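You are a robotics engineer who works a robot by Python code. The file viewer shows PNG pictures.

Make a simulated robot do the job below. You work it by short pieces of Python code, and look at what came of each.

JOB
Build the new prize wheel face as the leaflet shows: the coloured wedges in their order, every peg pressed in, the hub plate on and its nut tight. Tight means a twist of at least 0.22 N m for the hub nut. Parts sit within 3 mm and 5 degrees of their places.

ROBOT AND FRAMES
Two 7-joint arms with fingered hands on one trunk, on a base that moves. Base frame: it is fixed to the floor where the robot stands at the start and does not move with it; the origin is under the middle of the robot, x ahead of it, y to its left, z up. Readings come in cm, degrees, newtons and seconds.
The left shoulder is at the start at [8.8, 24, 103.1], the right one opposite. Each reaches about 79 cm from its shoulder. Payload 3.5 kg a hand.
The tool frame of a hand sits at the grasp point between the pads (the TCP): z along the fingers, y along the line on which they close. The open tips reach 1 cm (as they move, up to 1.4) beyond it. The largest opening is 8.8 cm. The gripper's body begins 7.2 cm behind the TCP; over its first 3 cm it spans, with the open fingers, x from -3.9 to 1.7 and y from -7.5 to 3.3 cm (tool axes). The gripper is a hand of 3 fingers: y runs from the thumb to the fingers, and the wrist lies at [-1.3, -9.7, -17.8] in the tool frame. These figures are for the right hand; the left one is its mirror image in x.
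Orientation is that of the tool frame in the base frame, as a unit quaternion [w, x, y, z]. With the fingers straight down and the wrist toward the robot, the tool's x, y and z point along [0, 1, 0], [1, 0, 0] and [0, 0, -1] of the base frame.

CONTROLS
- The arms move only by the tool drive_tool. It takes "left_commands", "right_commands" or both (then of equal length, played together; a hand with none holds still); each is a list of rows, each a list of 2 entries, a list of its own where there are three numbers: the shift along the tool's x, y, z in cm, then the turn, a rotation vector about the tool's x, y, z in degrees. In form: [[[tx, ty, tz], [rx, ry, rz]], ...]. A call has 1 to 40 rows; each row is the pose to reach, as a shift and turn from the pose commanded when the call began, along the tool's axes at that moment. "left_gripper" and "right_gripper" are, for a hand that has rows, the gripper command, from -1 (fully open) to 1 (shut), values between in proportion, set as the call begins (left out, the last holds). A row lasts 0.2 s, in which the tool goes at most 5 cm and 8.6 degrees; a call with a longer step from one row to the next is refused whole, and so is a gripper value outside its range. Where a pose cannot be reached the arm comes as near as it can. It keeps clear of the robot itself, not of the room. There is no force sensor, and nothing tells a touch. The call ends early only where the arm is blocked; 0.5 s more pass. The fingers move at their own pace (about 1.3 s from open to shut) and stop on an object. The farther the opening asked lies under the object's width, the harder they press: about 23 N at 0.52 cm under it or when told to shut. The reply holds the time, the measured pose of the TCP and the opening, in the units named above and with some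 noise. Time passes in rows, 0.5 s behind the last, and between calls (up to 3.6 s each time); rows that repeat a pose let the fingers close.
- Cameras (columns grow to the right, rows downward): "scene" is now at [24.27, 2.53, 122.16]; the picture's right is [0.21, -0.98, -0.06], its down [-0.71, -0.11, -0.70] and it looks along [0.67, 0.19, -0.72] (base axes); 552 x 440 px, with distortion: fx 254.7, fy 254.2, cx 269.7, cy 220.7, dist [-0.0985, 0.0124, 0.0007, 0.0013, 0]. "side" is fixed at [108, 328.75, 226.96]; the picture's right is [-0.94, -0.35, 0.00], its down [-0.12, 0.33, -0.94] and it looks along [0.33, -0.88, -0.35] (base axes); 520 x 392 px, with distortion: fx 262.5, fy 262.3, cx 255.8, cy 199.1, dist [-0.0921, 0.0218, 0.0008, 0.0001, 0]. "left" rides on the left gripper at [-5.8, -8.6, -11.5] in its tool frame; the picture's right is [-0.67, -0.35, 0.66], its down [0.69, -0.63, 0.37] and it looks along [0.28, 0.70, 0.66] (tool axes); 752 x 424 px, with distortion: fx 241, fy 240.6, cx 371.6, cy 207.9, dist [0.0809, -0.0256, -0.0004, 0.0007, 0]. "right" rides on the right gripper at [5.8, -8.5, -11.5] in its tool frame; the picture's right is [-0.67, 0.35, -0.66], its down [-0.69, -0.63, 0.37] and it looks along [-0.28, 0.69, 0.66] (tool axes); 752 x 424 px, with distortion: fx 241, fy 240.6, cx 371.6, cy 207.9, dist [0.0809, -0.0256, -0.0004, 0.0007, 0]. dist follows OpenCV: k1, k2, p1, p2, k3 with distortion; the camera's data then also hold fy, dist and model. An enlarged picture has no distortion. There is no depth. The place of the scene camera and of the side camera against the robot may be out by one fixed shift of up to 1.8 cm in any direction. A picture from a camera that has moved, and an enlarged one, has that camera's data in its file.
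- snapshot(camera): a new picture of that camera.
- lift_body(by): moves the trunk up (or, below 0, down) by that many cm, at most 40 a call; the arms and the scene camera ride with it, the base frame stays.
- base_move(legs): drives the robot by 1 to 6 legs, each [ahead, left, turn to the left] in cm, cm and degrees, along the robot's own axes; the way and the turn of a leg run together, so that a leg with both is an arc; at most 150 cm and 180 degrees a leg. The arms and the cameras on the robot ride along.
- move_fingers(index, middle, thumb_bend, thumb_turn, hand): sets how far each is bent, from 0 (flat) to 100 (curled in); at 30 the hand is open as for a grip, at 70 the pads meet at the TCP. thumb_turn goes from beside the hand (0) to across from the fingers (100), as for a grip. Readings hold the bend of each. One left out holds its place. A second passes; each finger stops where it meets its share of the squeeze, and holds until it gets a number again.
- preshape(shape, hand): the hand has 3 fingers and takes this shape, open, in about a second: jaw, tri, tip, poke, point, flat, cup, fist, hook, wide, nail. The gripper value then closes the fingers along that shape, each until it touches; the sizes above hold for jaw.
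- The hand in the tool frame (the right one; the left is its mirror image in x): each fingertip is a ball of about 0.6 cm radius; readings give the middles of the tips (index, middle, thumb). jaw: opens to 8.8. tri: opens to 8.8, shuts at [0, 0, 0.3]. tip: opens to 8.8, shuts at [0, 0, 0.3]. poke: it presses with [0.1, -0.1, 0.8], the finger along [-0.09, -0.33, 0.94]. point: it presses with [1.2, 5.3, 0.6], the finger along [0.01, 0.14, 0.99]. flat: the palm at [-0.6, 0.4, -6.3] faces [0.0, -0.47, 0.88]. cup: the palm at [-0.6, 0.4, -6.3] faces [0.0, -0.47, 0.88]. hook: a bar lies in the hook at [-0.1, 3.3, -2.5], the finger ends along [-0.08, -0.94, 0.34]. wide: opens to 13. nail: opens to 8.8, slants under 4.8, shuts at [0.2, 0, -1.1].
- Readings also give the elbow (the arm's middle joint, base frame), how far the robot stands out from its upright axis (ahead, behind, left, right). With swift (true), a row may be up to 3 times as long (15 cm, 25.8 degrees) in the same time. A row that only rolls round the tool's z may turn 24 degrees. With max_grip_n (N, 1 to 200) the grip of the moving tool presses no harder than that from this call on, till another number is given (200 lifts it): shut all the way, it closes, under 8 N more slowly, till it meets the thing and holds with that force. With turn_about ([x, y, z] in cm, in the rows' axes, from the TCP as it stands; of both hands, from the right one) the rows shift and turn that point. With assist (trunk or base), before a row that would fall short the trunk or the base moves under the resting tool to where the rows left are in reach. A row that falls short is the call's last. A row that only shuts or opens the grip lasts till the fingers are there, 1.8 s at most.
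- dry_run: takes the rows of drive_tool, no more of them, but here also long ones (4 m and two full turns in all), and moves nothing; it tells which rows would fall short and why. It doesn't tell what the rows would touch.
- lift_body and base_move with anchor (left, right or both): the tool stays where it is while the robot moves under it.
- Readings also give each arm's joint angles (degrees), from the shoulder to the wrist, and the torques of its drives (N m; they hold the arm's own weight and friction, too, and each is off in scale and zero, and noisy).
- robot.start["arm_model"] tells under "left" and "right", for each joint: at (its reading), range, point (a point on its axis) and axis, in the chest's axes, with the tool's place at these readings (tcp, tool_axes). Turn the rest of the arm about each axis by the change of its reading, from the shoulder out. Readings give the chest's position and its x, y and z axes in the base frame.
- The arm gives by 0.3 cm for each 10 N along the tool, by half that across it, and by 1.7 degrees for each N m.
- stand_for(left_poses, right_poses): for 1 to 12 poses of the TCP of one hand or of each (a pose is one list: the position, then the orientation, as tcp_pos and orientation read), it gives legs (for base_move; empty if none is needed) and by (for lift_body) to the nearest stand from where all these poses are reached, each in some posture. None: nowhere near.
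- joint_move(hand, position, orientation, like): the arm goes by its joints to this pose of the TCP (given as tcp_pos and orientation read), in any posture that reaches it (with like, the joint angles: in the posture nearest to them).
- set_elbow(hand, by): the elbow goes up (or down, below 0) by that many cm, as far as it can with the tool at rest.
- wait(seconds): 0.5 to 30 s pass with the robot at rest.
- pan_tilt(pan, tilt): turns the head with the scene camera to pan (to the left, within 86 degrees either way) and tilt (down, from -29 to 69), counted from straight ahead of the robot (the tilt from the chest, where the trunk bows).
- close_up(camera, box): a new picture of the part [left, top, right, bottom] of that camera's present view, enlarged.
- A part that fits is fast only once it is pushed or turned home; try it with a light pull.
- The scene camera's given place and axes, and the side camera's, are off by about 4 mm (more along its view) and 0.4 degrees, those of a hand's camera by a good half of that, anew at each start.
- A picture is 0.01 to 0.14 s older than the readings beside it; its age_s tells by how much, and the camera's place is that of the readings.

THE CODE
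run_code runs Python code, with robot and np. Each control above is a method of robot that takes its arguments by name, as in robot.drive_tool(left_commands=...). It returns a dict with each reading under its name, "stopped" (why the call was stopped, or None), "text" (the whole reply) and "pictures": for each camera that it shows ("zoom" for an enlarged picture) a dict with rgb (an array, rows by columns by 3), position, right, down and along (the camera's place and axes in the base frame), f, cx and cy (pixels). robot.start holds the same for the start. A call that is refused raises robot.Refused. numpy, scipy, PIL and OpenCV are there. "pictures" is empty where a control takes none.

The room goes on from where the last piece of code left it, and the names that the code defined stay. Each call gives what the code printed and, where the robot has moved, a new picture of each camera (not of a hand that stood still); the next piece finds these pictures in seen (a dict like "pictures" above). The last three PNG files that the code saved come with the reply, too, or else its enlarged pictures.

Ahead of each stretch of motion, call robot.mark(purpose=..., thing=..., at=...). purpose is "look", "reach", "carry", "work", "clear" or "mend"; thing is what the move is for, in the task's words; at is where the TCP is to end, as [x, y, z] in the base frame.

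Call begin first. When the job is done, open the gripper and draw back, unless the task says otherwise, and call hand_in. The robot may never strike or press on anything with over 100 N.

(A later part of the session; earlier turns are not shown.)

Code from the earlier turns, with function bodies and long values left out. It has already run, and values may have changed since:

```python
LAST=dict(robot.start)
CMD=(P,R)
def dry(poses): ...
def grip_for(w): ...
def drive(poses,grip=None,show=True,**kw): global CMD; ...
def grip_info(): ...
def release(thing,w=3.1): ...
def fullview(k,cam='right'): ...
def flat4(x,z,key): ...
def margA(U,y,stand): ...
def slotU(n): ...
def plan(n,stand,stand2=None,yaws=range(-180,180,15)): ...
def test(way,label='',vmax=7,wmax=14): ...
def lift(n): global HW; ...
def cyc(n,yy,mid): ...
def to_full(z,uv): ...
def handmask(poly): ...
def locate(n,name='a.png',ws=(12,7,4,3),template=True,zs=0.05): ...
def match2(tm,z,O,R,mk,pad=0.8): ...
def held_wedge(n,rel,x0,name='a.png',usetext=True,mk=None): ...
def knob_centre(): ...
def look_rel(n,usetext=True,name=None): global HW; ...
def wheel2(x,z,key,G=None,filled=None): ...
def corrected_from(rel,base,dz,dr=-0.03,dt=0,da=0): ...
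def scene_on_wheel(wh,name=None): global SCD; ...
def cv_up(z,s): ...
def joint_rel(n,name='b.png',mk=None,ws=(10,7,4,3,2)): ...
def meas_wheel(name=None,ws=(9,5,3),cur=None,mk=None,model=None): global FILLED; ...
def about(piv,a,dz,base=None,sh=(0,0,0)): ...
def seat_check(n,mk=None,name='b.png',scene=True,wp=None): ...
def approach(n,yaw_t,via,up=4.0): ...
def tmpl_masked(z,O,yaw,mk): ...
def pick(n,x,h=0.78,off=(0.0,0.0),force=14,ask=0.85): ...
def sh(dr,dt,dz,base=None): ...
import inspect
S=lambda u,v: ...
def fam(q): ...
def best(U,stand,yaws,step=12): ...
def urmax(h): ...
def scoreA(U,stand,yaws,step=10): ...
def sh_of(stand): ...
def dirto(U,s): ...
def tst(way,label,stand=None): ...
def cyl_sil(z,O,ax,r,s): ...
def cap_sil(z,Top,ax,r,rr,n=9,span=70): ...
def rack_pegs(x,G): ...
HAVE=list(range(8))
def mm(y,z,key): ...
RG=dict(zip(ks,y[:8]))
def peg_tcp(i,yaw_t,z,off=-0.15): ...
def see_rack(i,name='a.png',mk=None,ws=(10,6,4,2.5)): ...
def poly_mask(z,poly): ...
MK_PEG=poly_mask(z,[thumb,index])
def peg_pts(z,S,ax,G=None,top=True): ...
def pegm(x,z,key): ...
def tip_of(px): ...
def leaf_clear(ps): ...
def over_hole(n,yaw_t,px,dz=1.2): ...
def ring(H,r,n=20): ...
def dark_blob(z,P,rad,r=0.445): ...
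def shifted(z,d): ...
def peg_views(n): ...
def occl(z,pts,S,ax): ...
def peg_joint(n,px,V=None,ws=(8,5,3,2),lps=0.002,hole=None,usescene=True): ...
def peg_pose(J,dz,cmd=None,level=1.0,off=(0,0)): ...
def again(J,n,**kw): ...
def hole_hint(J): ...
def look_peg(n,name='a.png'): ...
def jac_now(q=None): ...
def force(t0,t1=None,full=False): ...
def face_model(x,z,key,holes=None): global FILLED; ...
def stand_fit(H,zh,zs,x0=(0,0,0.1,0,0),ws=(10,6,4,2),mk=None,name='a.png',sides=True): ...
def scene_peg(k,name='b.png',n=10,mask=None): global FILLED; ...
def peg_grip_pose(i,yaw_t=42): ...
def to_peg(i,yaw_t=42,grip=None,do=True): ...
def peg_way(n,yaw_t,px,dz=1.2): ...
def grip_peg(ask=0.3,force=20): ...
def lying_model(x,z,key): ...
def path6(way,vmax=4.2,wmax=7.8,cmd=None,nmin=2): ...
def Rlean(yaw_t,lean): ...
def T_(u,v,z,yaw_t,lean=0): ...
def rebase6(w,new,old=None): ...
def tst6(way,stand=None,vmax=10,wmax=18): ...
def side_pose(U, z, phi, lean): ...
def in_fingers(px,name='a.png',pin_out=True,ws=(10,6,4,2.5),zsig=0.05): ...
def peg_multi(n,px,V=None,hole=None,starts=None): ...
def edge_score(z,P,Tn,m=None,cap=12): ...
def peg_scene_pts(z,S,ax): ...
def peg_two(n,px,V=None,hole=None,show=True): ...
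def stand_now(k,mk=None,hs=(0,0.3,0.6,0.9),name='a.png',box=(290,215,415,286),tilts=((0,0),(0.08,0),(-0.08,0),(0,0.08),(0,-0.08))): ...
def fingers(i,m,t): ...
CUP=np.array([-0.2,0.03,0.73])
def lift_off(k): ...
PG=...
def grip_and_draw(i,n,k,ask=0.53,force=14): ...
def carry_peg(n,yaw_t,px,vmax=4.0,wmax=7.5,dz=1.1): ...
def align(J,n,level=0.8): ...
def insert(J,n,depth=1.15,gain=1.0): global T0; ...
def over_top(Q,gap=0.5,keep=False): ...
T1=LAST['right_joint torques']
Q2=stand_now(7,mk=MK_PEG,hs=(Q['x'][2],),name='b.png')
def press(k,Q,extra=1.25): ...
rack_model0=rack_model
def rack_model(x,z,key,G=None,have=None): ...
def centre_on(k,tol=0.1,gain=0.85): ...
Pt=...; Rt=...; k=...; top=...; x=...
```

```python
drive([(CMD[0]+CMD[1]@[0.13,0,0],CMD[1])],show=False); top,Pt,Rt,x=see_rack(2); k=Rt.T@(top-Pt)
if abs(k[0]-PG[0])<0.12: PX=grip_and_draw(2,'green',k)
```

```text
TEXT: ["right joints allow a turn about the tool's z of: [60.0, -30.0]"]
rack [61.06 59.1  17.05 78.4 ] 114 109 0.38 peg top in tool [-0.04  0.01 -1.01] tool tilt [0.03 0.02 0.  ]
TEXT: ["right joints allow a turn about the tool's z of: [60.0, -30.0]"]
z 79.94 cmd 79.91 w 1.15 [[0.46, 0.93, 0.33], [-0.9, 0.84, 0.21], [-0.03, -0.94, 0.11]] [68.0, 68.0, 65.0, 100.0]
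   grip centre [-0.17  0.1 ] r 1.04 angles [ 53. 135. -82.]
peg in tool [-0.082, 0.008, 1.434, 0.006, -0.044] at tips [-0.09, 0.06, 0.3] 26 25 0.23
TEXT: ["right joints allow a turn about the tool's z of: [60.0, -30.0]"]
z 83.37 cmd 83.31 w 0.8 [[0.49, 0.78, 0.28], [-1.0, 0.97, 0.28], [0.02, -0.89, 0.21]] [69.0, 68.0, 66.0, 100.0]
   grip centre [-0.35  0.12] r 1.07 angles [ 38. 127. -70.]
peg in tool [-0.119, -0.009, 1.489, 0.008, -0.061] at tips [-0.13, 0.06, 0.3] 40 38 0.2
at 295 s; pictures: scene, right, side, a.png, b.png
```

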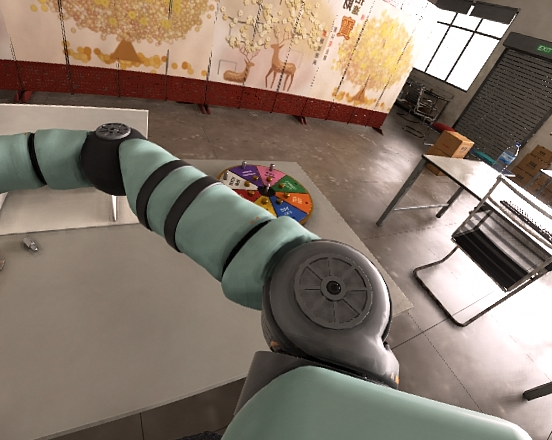

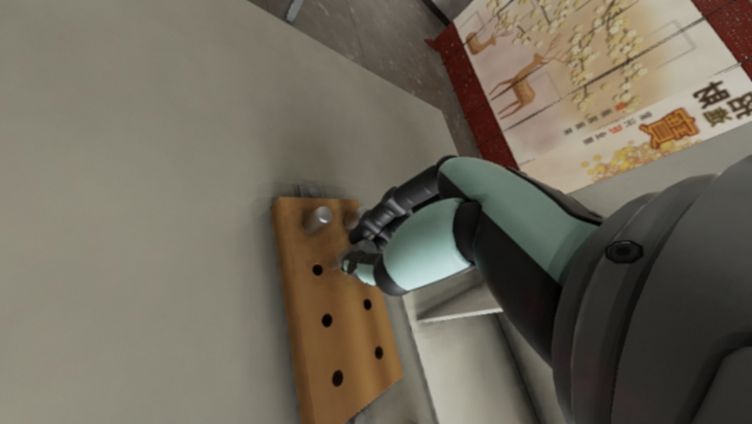

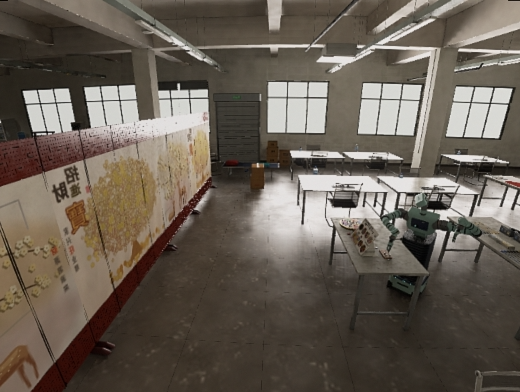

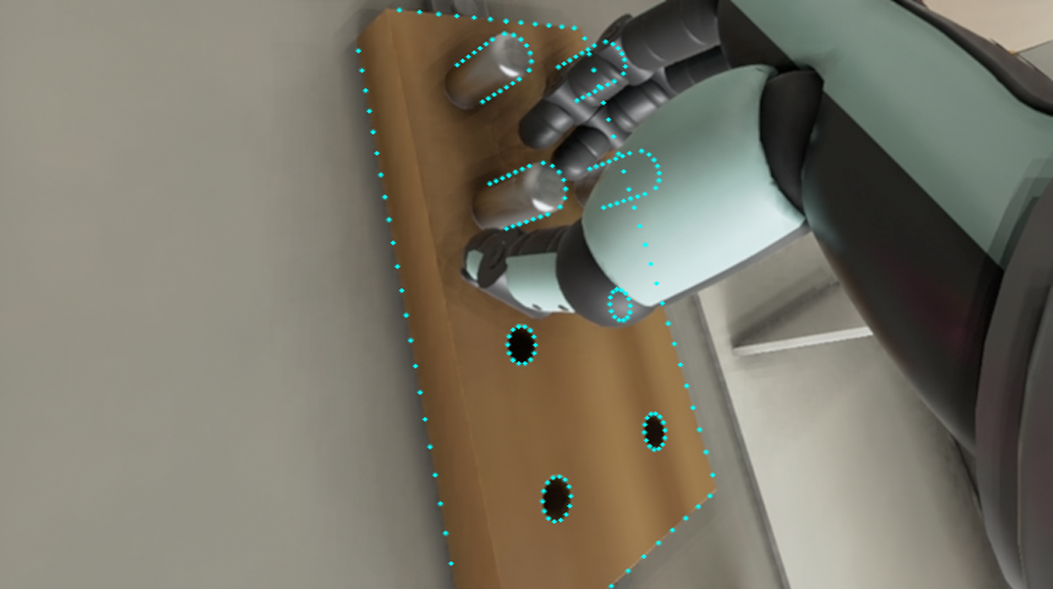

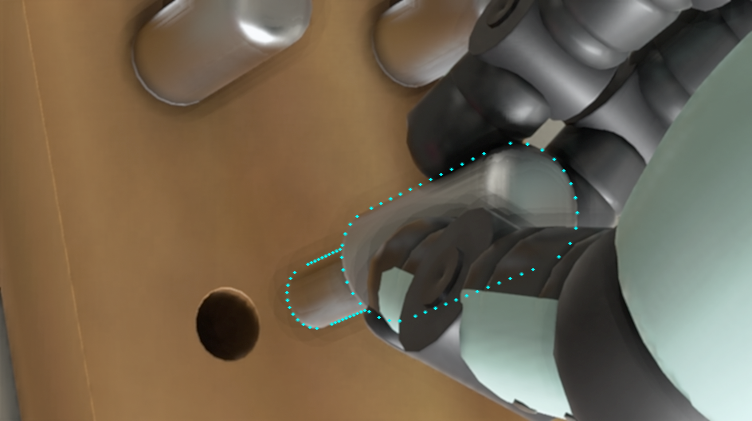

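```python
HCOR=np.array([0.03,0.0,0]); pxh=PX.copy(); pxh[3:]*=0.7
carry_peg('green',-52,pxh)
J=peg_two('green',PX)
```

```text
25 every row is in reach {'tcp': 5.3, 'cam': 5.4, 'wrist': 10.9, 'body': 5.0}
TEXT: ["right joints allow a turn about the tool's z of: [40.0, -20.0]"]
z 83.38 cmd 83.28 w 0.7 [[0.49, 0.78, 0.28], [-1.0, 0.97, 0.28], [0.02, -1.03, 0.13]] [69.0, 68.0, 66.0, 100.0]
[94.5, 117.0, -131.1, 58.0, -95.5, 44.2, -125.1]
hand only [(33.8, [-0.16, 0.01, 1.66, 0.03, -0.02]), (33.8, [-0.16, 0.01, 1.66, 0.03, -0.02]), (33.8, [-0.16, 0.01, 1.66, 0.03, -0.03])]
scene [(32.6, -0.25, 0.1), (32.5, -0.2, 0.1), (32.2, -0.15, 0.0)]
peg in tool [-0.139, -0.03, 1.599, 0.028, -0.021] lp 1.50 hole [104.82, -17.61, 79.14] scene d [-0.46, -0.24, 0.42] 133 126 0.41
   tip-hole [0.116, -0.204, 1.053] in tool axes [-0.116, 0.259, -1.041] tilt deg [1.8, 0.0]
at 302 s; pictures: scene, right, side, a.png
```

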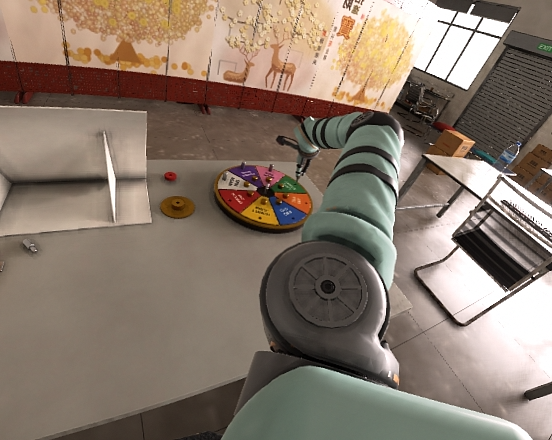

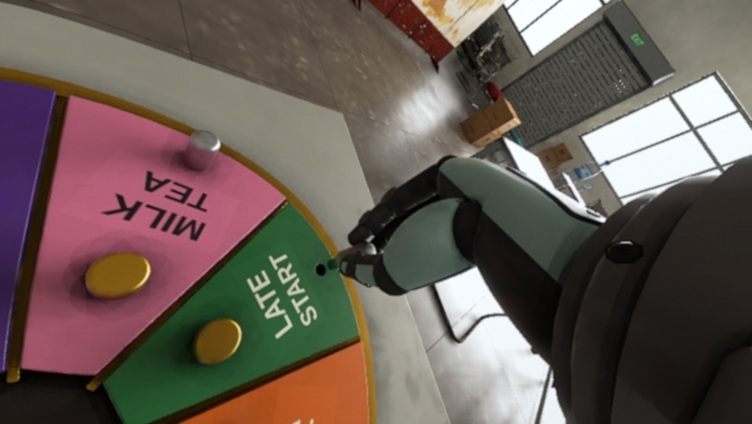

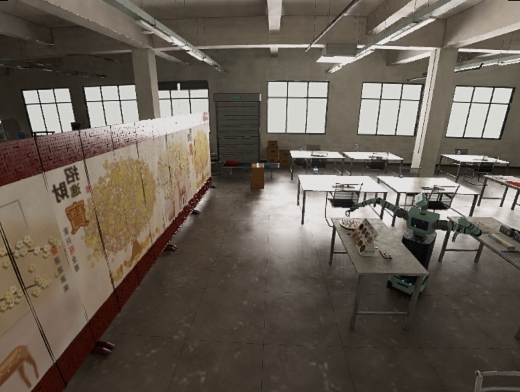

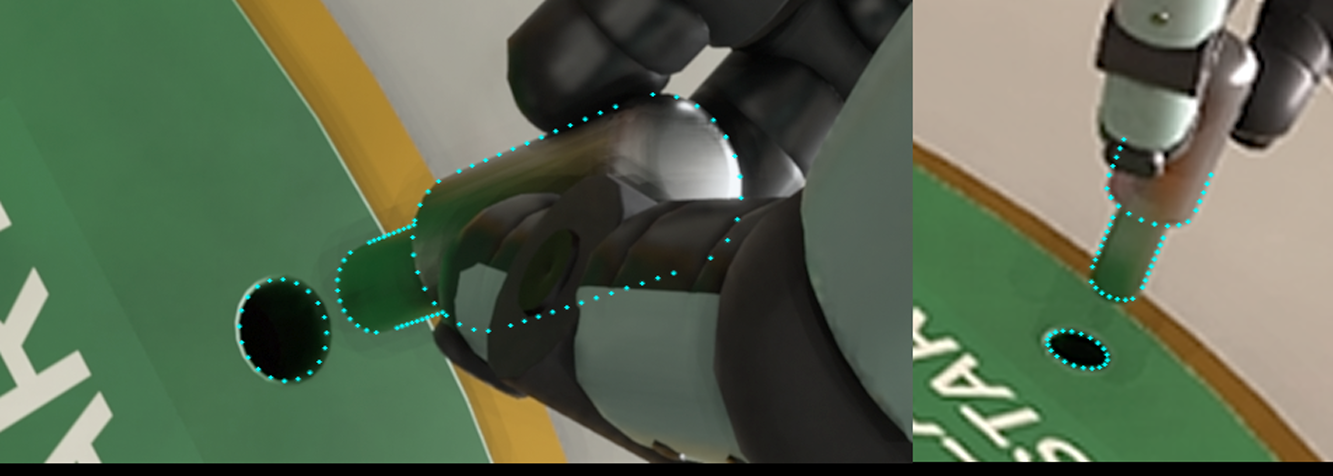

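```python
def align(J,n,level=0.8,gain=0.7):
    e=(J['tip']-J['H'])[:2]*(1-gain)
    ps=[peg_pose(J,0.6,level=level,off=e),peg_pose(J,0.22,level=level,off=e)]; d=dry(ps+[peg_pose(J,-1.2,level=level)]); print(d)
    if not d.startswith('every row'): raise RuntimeError('not moved')
    drive(ps,show=False); grip_info(); return peg_two(n,J['px'])
J2=align(J,'green')
```

```text
every row is in reach
TEXT: ["right joints allow a turn about the tool's z of: [40.0, -20.0]"]
z 82.38 cmd 82.44 w 0.62 [[0.49, 0.78, 0.28], [-1.0, 0.97, 0.28], [0.04, -1.0, 0.29]] [69.0, 68.0, 67.0, 100.0]
hand only [(32.8, [-0.17, 0.04, 1.65, 0.03, -0.01]), (32.8, [-0.17, 0.04, 1.65, 0.03, -0.01]), (32.8, [-0.17, 0.04, 1.65, 0.03, -0.01])]
scene [(28.2, -0.15, 0.1), (27.8, -0.25, 0.2), (27.7, -0.2, 0.1)]
peg in tool [-0.162, 0.028, 1.637, 0.034, -0.007] lp 1.50 hole [104.94, -17.65, 79.11] scene d [-0.23, -0.36, 0.33] 120 104 0.49
   tip-hole [0.071, -0.054, 0.147] in tool axes [-0.009, 0.092, -0.145] tilt deg [1.2, 0.1]
at 303 s; pictures: scene, right, side, a.png
```

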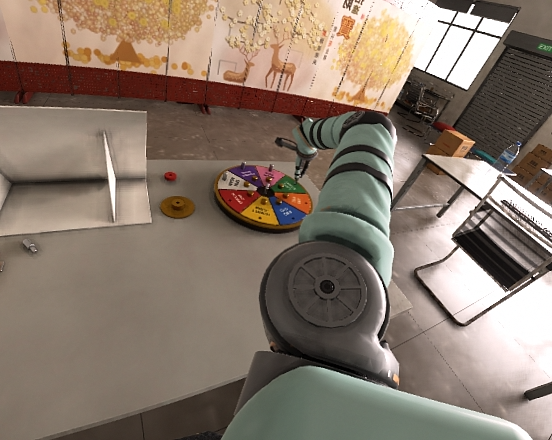

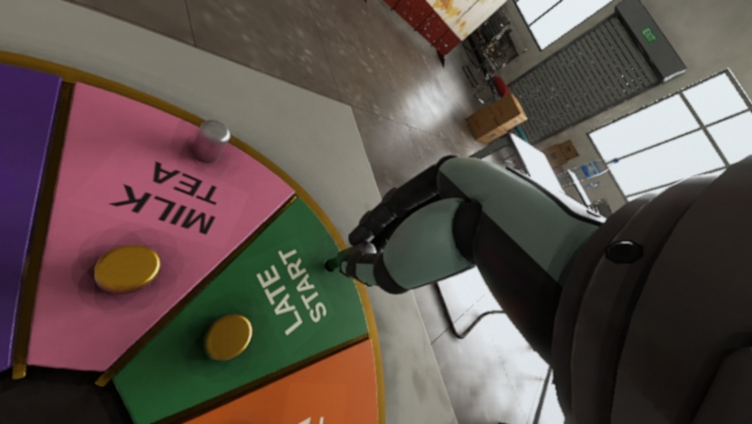

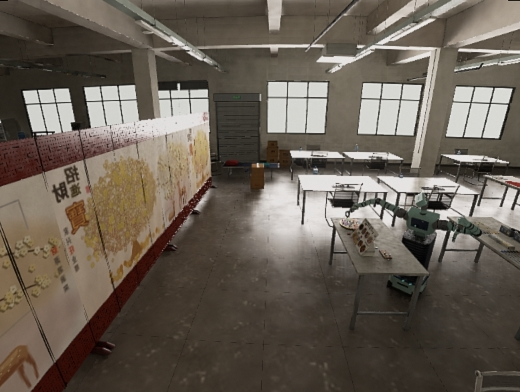

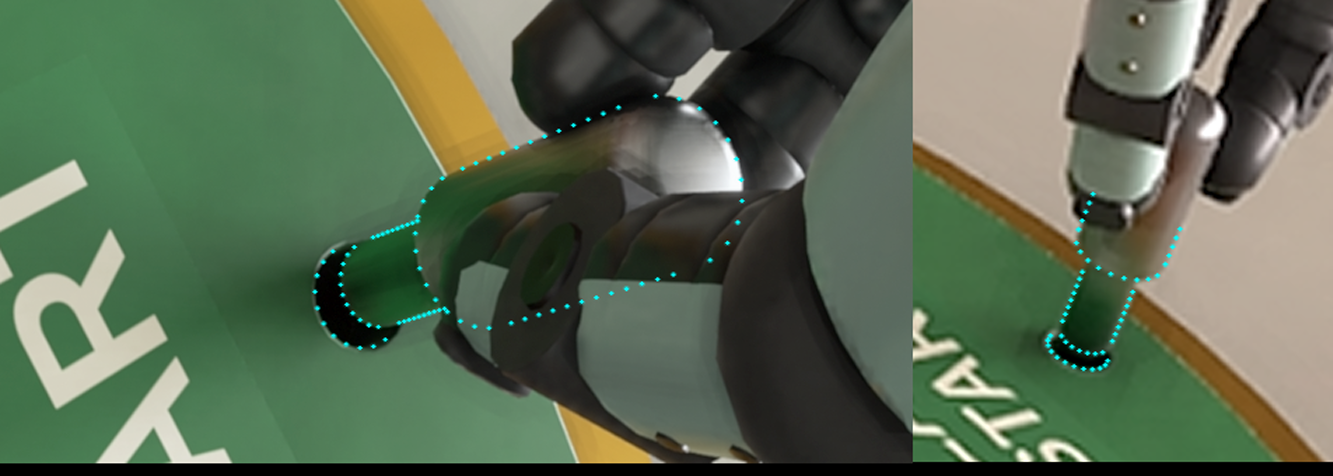

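```python
insert(J2,'green',gain=1.0)
```

```text
TEXT: ["right joints allow a turn about the tool's z of: [40.0, -20.0]"]
z 81.3 cmd 81.14 w 0.71 [[0.48, 0.68, 0.34], [-1.0, 0.97, 0.28], [0.05, -0.89, 0.25]] [70.0, 67.0, 66.0, 100.0]
force [-1.41  1.19  6.65]
at 304 s; pictures: scene, right, side, a.png
```

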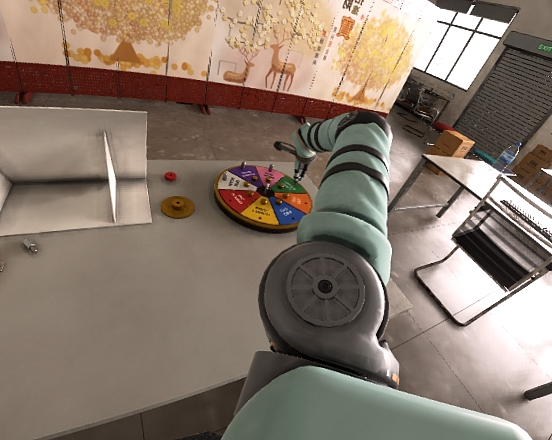

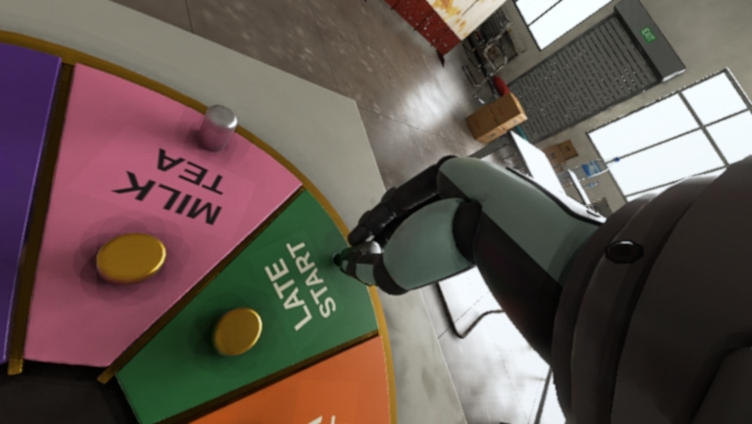

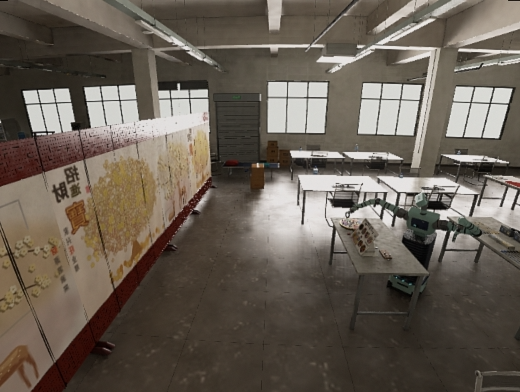

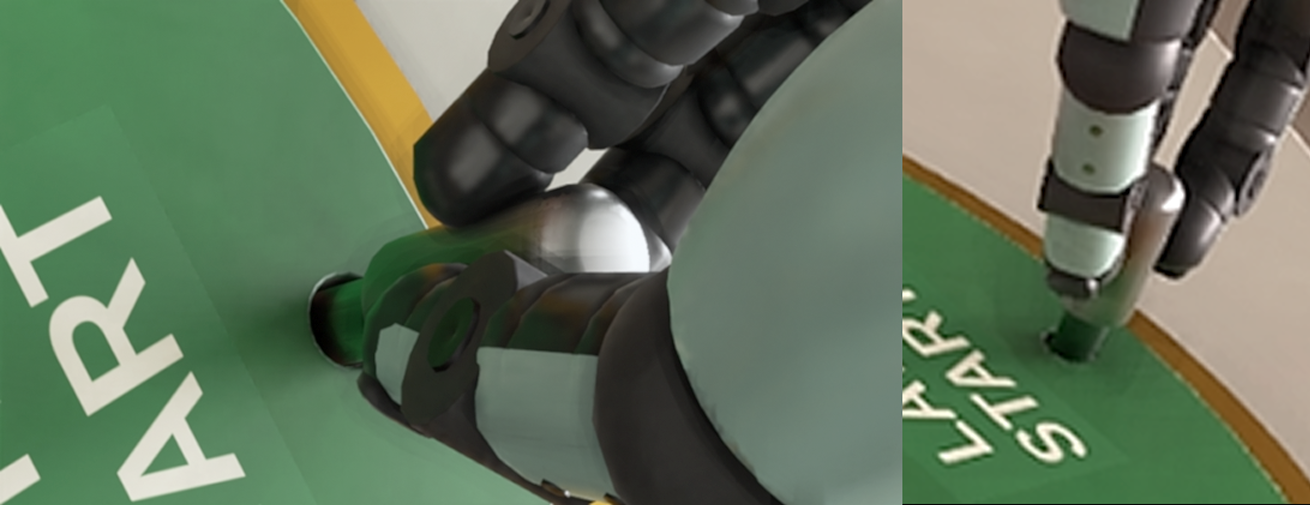

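```python
PEGGED=[0,1,7,6]
r=drive([CMD],grip=grip_for(2.0),show=False); grip_info()
Q=stand_now(6,hs=(0.5,0.8,1.0))
```

```text
TEXT: ["right joints allow a turn about the tool's z of: [40.0, -20.0]"]
z 81.22 cmd 81.14 w 1.85 [[0.54, 1.5, 0.3], [-1.01, 1.63, 0.29], [0.03, -1.66, 0.2]] [61.0, 61.0, 61.0, 100.0]
wheel [97.836, -6.266, 32.208, 78.365] 47 46 0.29 [46, 46, 46, 46, 46, 46, 46, 46, 46, 46, 46]
scene on wheel [ 0.05  0.36 -0.29  0.04  0.06 -0.  ] 149 146 0.24
[(57.7, [-0.12, -0.01, 0.85, 0.08, 0.03]), (57.7, [-0.12, -0.01, 0.85, 0.08, 0.03]), (47.9, [-0.16, -0.03, 0.8, -0.1, 0.08])]
shoulder-hole [-0.113, -0.017, 0.844] tilt [4.4, 1.2] 58 53 0.52
top in tool [-0.42  0.01 -1.4 ] axis in tool [0.08 0.03 1.  ]
at 305 s; pictures: scene, right, side, a.png
```

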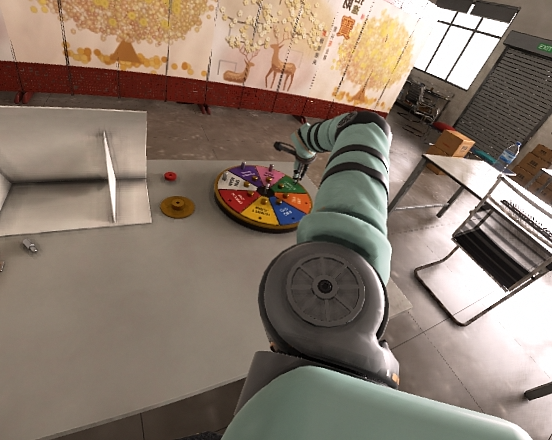

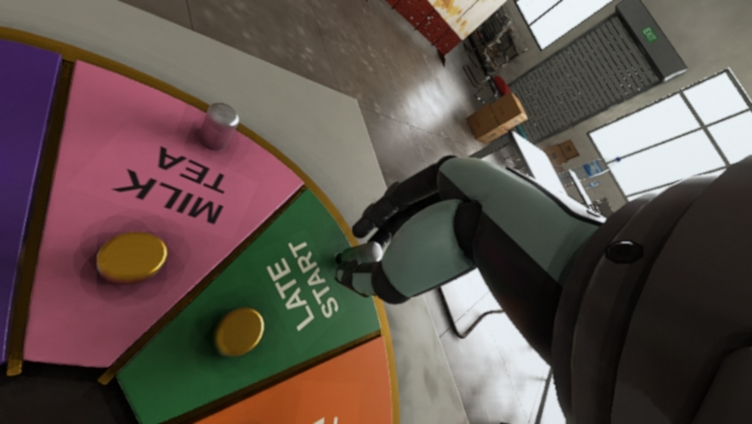

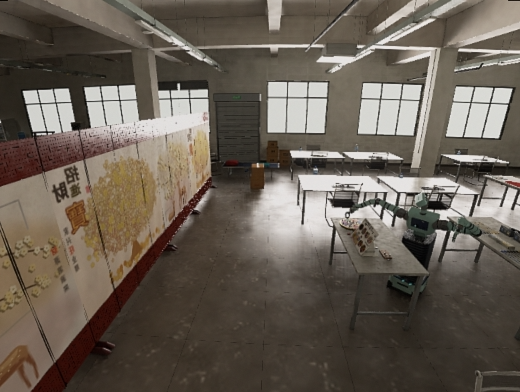

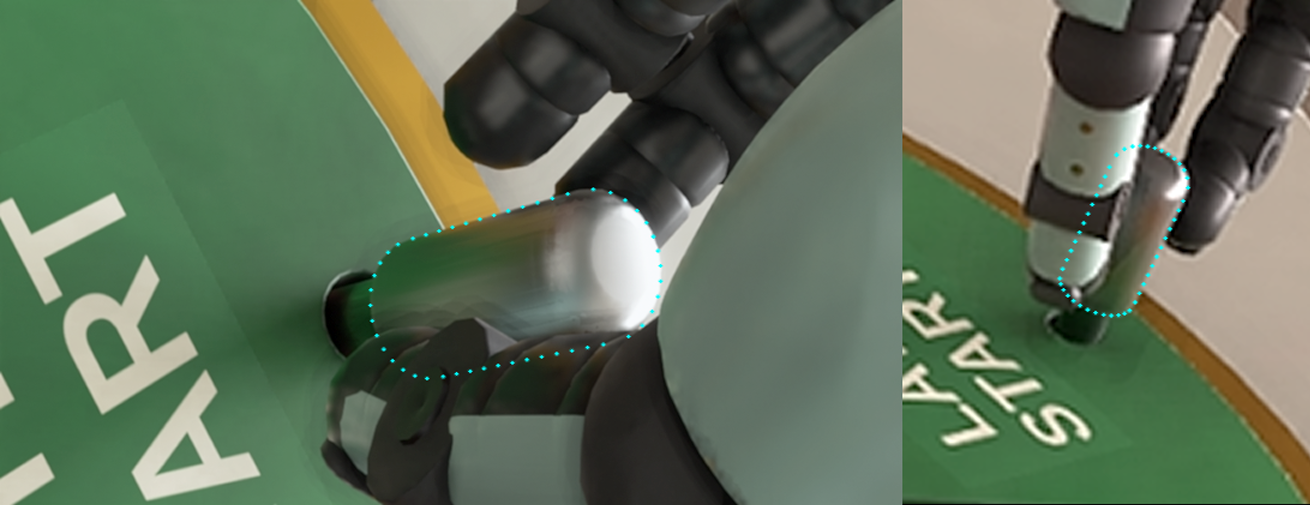

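```python
def press(k,Q,extra=1.25):
    kk=Q['Rt'].T@(Q['top']-Q['Pt']); gap=kk[2]-0.75; tot=gap+Q['x'][2]+extra; P,R=CMD; e=R@np.r_[np.clip(kk[:2]-CUP[:2],-0.25,0.25)*0.5,0]
    up=np.r_[(Q['H']-Q['top'])[:2],0]; up=up if np.linalg.norm(up)>0.15 else 0*up
    drive([(P+e+up*np.clip((d-gap-0.1)/0.7,0,1)-[0,0,d],R) for d in np.linspace(0,tot,7)[1:]],show=False); grip_info(); F=force(T1)[0]; print('force',F)
    x=scene_peg(k,'c.png')[0]; return x,F
Qm=dict(Q); Qm['top']=Q['top']+0.3*np.r_[(Q['H']-Q['top'])[:2],0]
over_top(Qm); T1=LAST['right_joint torques']
Q2=stand_now(6,mk=MK_PEG,hs=(Q['x'][2],),name='b.png')
```

```text
every row is in reach
TEXT: ["right joints allow a turn about the tool's z of: [40.0, -20.0]"]
TEXT: ["right joints allow a turn about the tool's z of: [40.0, -20.0]"]
z 83.91 cmd 83.79 w 0.01 [[0.41, 0.08, 0.32], [-0.93, 0.06, 0.16], [-0.06, -0.1, 0.09]] [70.0, 72.0, 72.0, 100.0]
wheel [97.69, -6.305, 32.208, 78.43] 59 58 0.27 [58, 58, 58, 58, 58, 58, 58, 58, 58, 58, 58]
scene on wheel [ 0.18  0.4  -0.36  0.04  0.06 -0.  ] 157 154 0.21
[(63.0, [-0.13, -0.02, 0.87, 0.08, 0.01]), (47.1, [-0.15, -0.03, 0.8, -0.07, 0.04]), (37.8, [0.15, -0.12, 0.71, 0.09, 0.01])]
shoulder-hole [-0.134, -0.019, 0.867] tilt [4.9, 0.3] 84 79 0.46
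top in tool [-0.27 -0.02  1.25] axis in tool [0.05 0.07 1.  ]
at 307 s; pictures: scene, right, side, b.png
```

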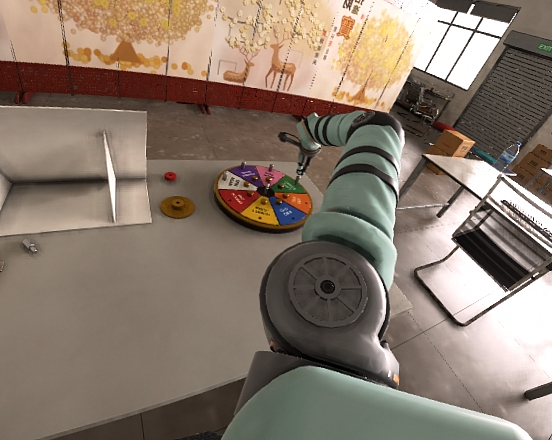

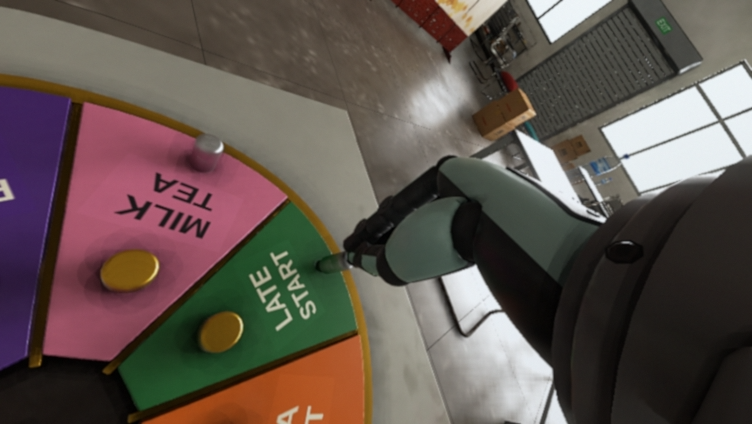

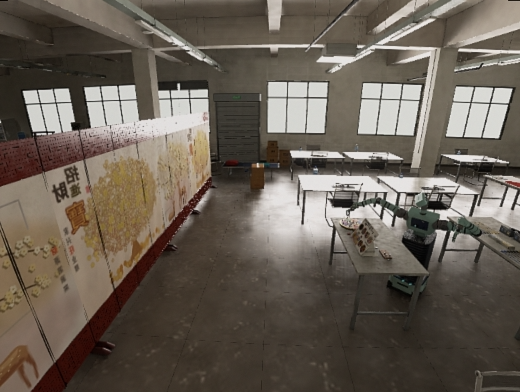

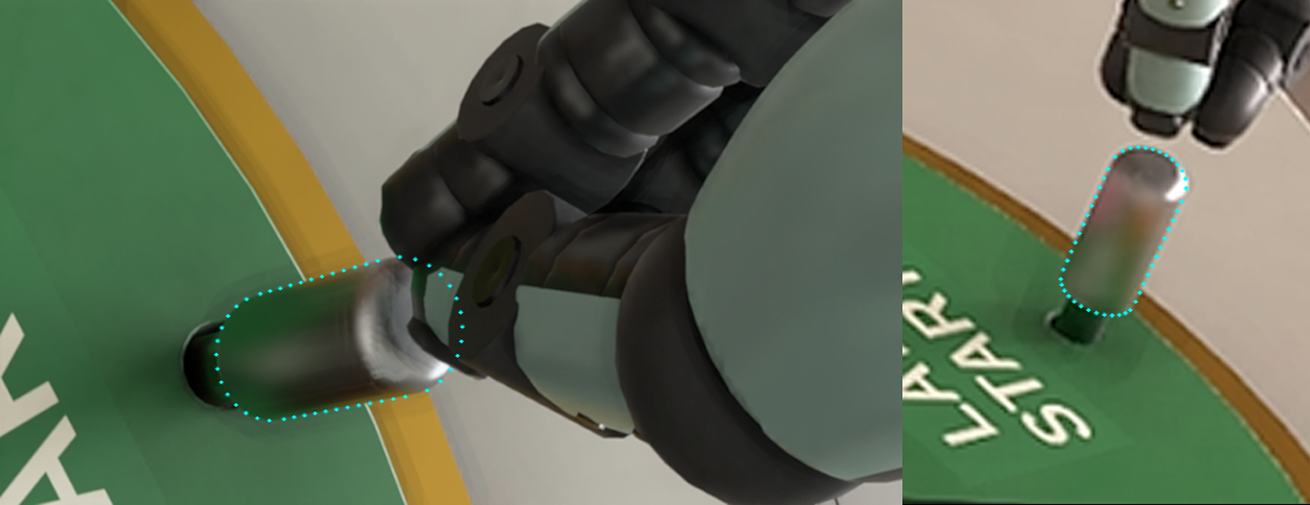

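```python
x,F=press(6,Q2,extra=0.45); look_peg('green')
```

```text
TEXT: ["right joints allow a turn about the tool's z of: [40.0, -20.0]"]
z 82.62 cmd 81.97 w 0.01 [[0.5, -0.05, 0.15], [-0.68, 0.11, 0.19], [-0.09, 0.01, 0.03]] [72.0, 72.0, 74.0, 100.0]
force [ 3.84  0.56 10.56]
scene on wheel [ 0.11  0.38 -0.32  0.04  0.06 -0.  ] 148 144 0.21
scene peg green side -0.037 height 0.371 lean 0.0 45 39 0.49
at 309 s; pictures: scene, right, side, c.png, a.png
```

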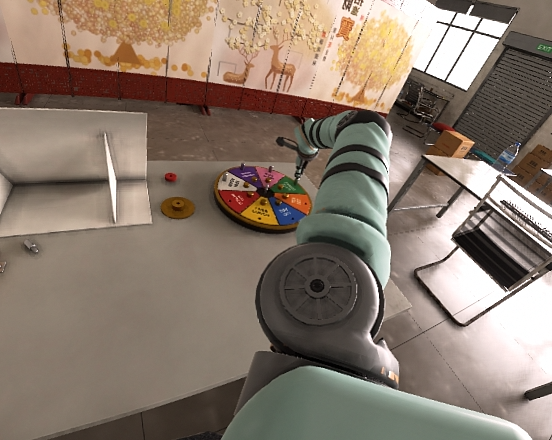

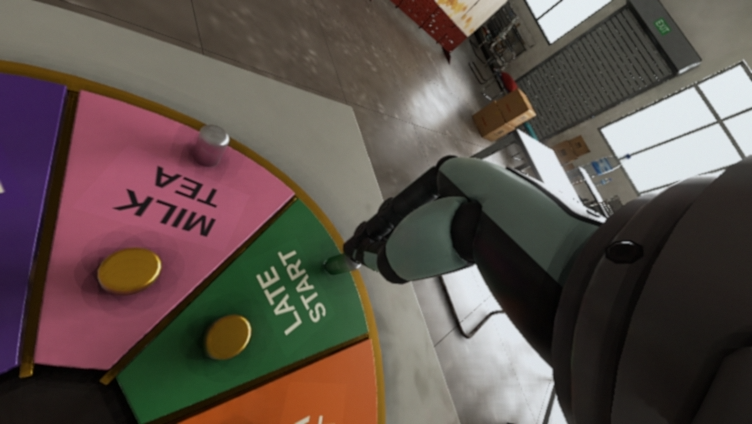

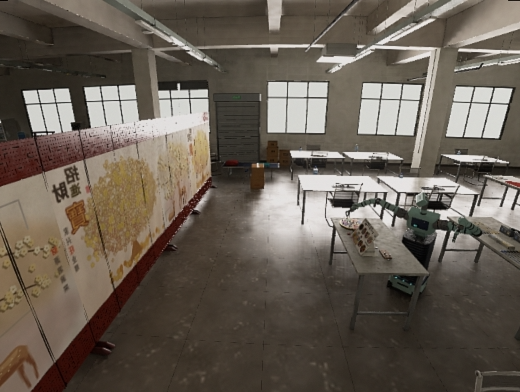

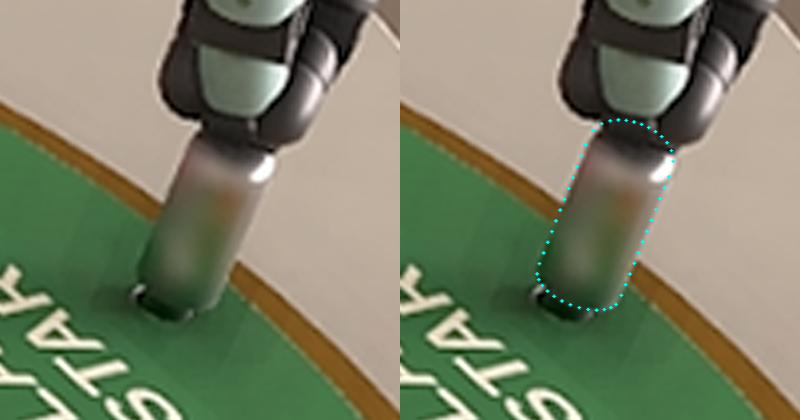

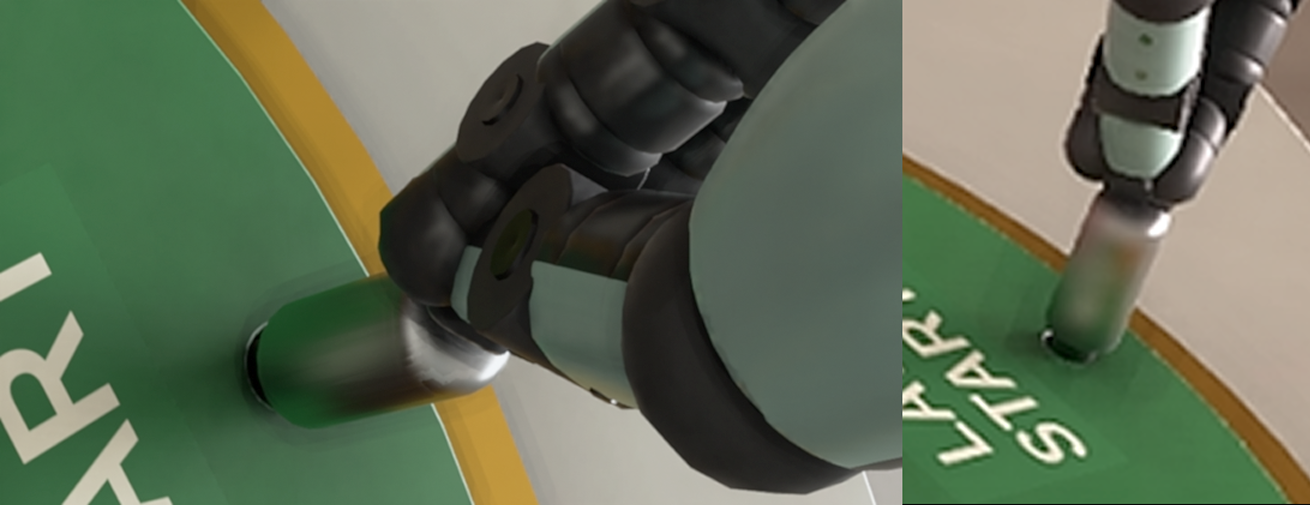

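```python
P,R=CMD; drive([(P-[0,0,d],R) for d in (0.4,0.8)],show=False); grip_info(); print(force(T1)[0]); x=scene_peg(6,'c.png')[0]; look_peg('green')
```

```text
TEXT: ["right joints allow a turn about the tool's z of: [40.0, -10.0]"]
z 82.21 cmd 81.17 w 0.01 [[0.5, -0.05, 0.15], [-0.67, 0.19, 0.18], [-0.09, 0.01, 0.03]] [72.0, 72.0, 75.0, 100.0]
[10.64 -0.24 16.32]
scene on wheel [ 0.11  0.37 -0.32  0.04  0.06 -0.  ] 144 140 0.21
scene peg green side -0.002 height -0.022 lean -0.0 47 41 0.51
at 309 s; pictures: scene, right, side, c.png, a.png
```

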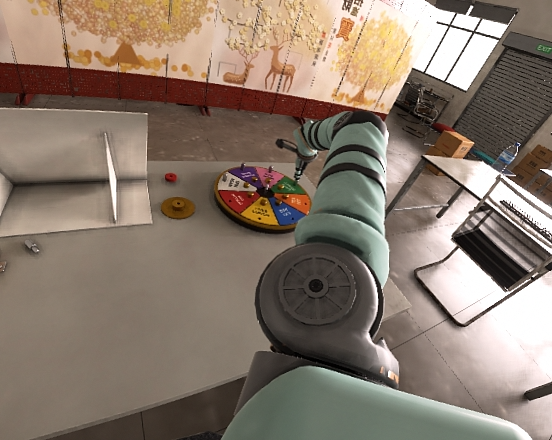

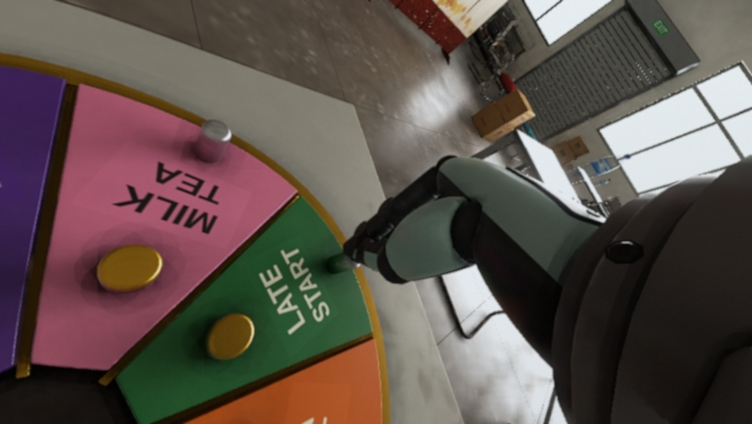

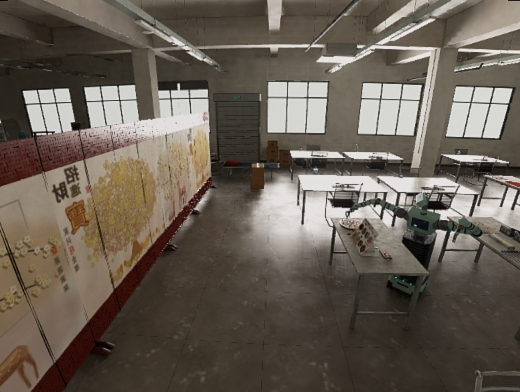

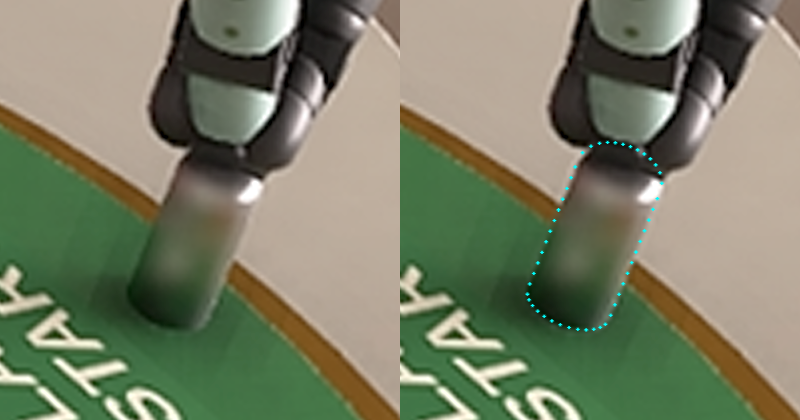

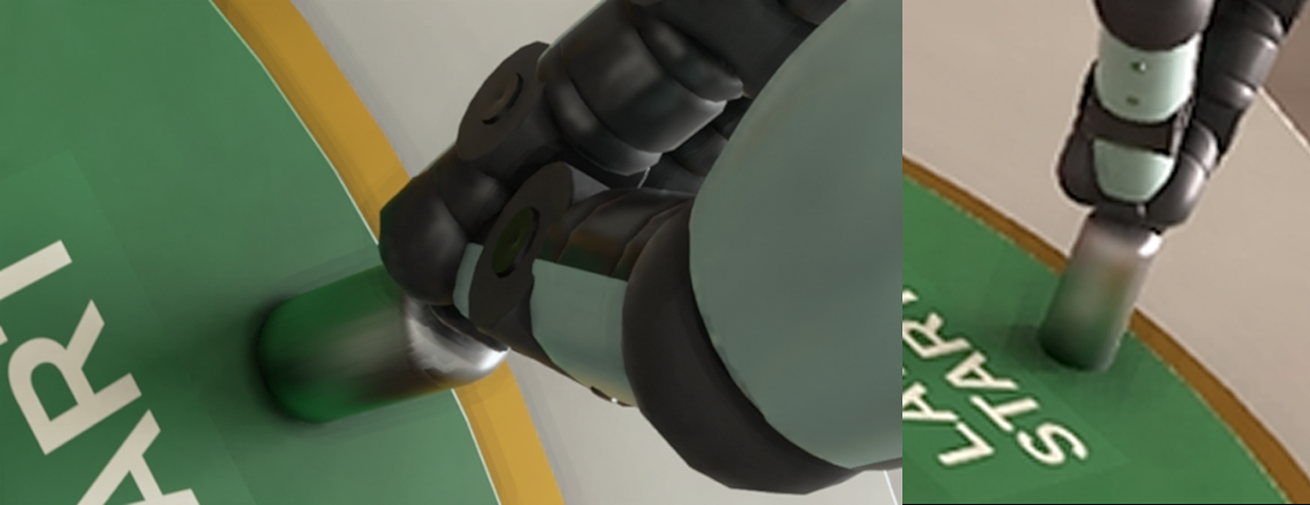

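```python
exec(inspect.getsource(to_peg).replace("[(P+[0,0,0.9],R),(P,R)]","[(P+[0,0,1.2],R),(P+[0,0,0.4],R),(P,R)]"))
x=lift_off(6)
if abs(x[1])<0.08:
    k=to_peg(6,grip=grip_for(2.7))
```

```text
TEXT: ["right joints allow a turn about the tool's z of: [40.0, -20.0]"]
scene on wheel [ 0.14  0.37 -0.34  0.04  0.06 -0.  ] 156 153 0.2
scene peg green side -0.020 height -0.006 lean 0.5 50 49 0.35
27 every row is in reach {'tcp': 4.2, 'cam': 5.6, 'wrist': 9.1, 'body': 2.6}
TEXT: ["right joints allow a turn about the tool's z of: [50.0, -20.0]"]
z 80.06 cmd 80.06 w 2.64 [[0.46, 1.98, 0.27], [-0.96, 1.88, 0.32], [0.01, -2.07, 0.29]] [58.0, 58.0, 58.0, 100.0]
[95.5, 38.0, -76.7, 59.2, -139.2, 68.1, -143.8]
rack [61.07 59.02 17.1  78.41] 145 135 0.39 peg top in tool [-0.18  0.06 -0.91] tool tilt [-0.23 -0.18  0.  ]
at 317 s; pictures: scene, right, side, c.png, a.png
```

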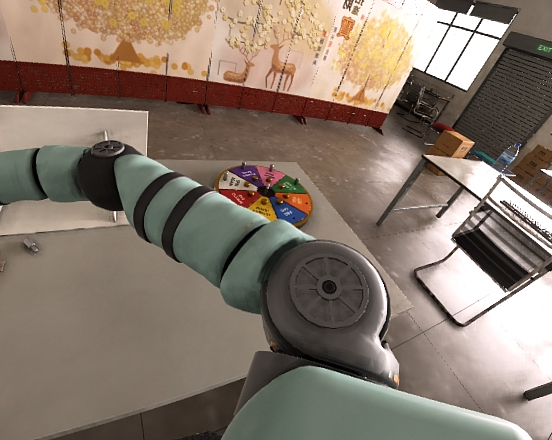

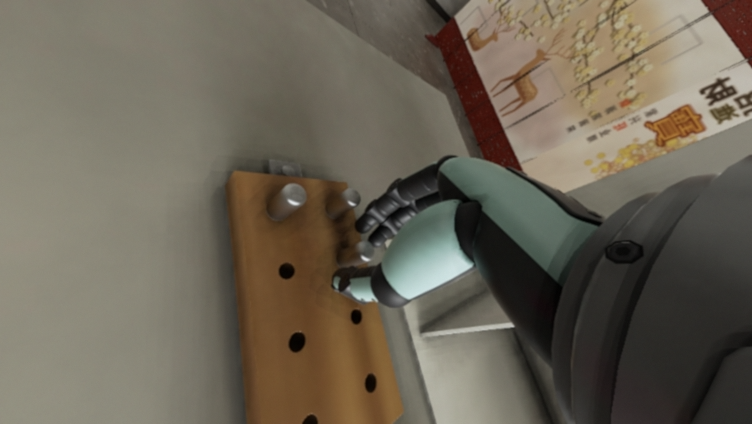

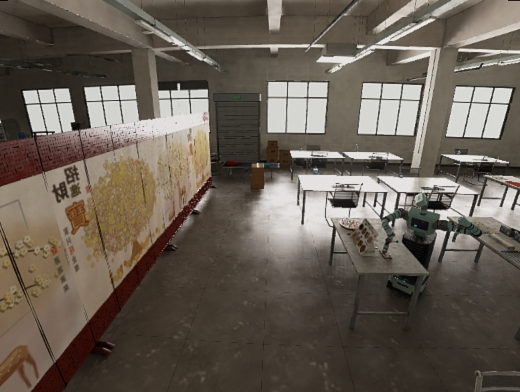

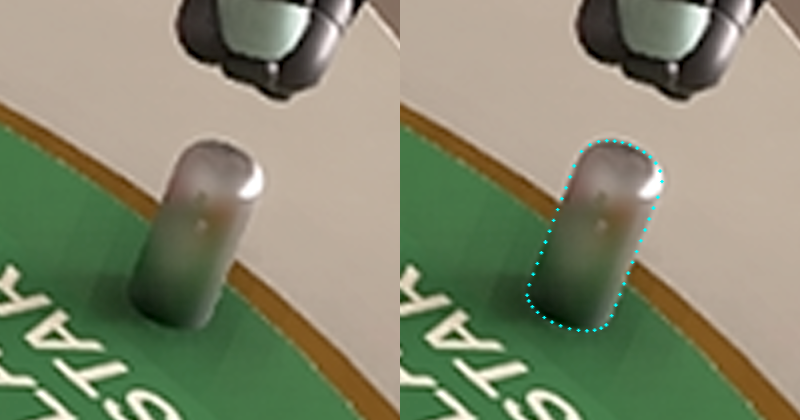

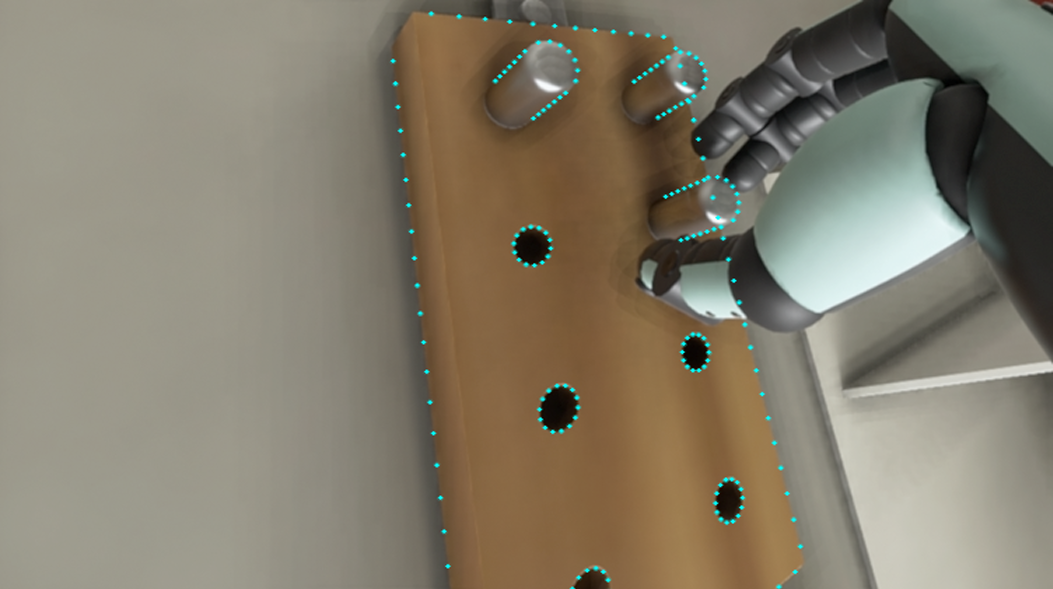

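```python
PX=grip_and_draw(6,'orange',k)
```

```text
TEXT: ["right joints allow a turn about the tool's z of: [50.0, -20.0]"]
z 80.06 cmd 80.06 w 0.72 [[0.44, 0.71, 0.34], [-1.0, 0.83, 0.29], [-0.02, -0.89, 0.16]] [70.0, 68.0, 66.0, 100.0]
   grip centre [-0.34  0.07] r 1.01 angles [ 40. 131. -72.]
peg in tool [-0.149, 0.048, 1.682, 0.086, -0.031] at tips [-0.27, 0.09, 0.3] 22 19 0.37
TEXT: ["right joints allow a turn about the tool's z of: [50.0, -20.0]"]
z 83.51 cmd 83.46 w 0.76 [[0.44, 0.71, 0.34], [-0.89, 0.98, 0.35], [0.04, -0.92, 0.19]] [70.0, 67.0, 66.0, 100.0]
   grip centre [-0.39  0.05] r 1.06 angles [ 39. 118. -66.]
peg in tool [-0.215, 0.023, 1.69, 0.064, -0.022] at tips [-0.3, 0.05, 0.3] 45 27 0.69
at 320 s; pictures: scene, right, side, b.png
```

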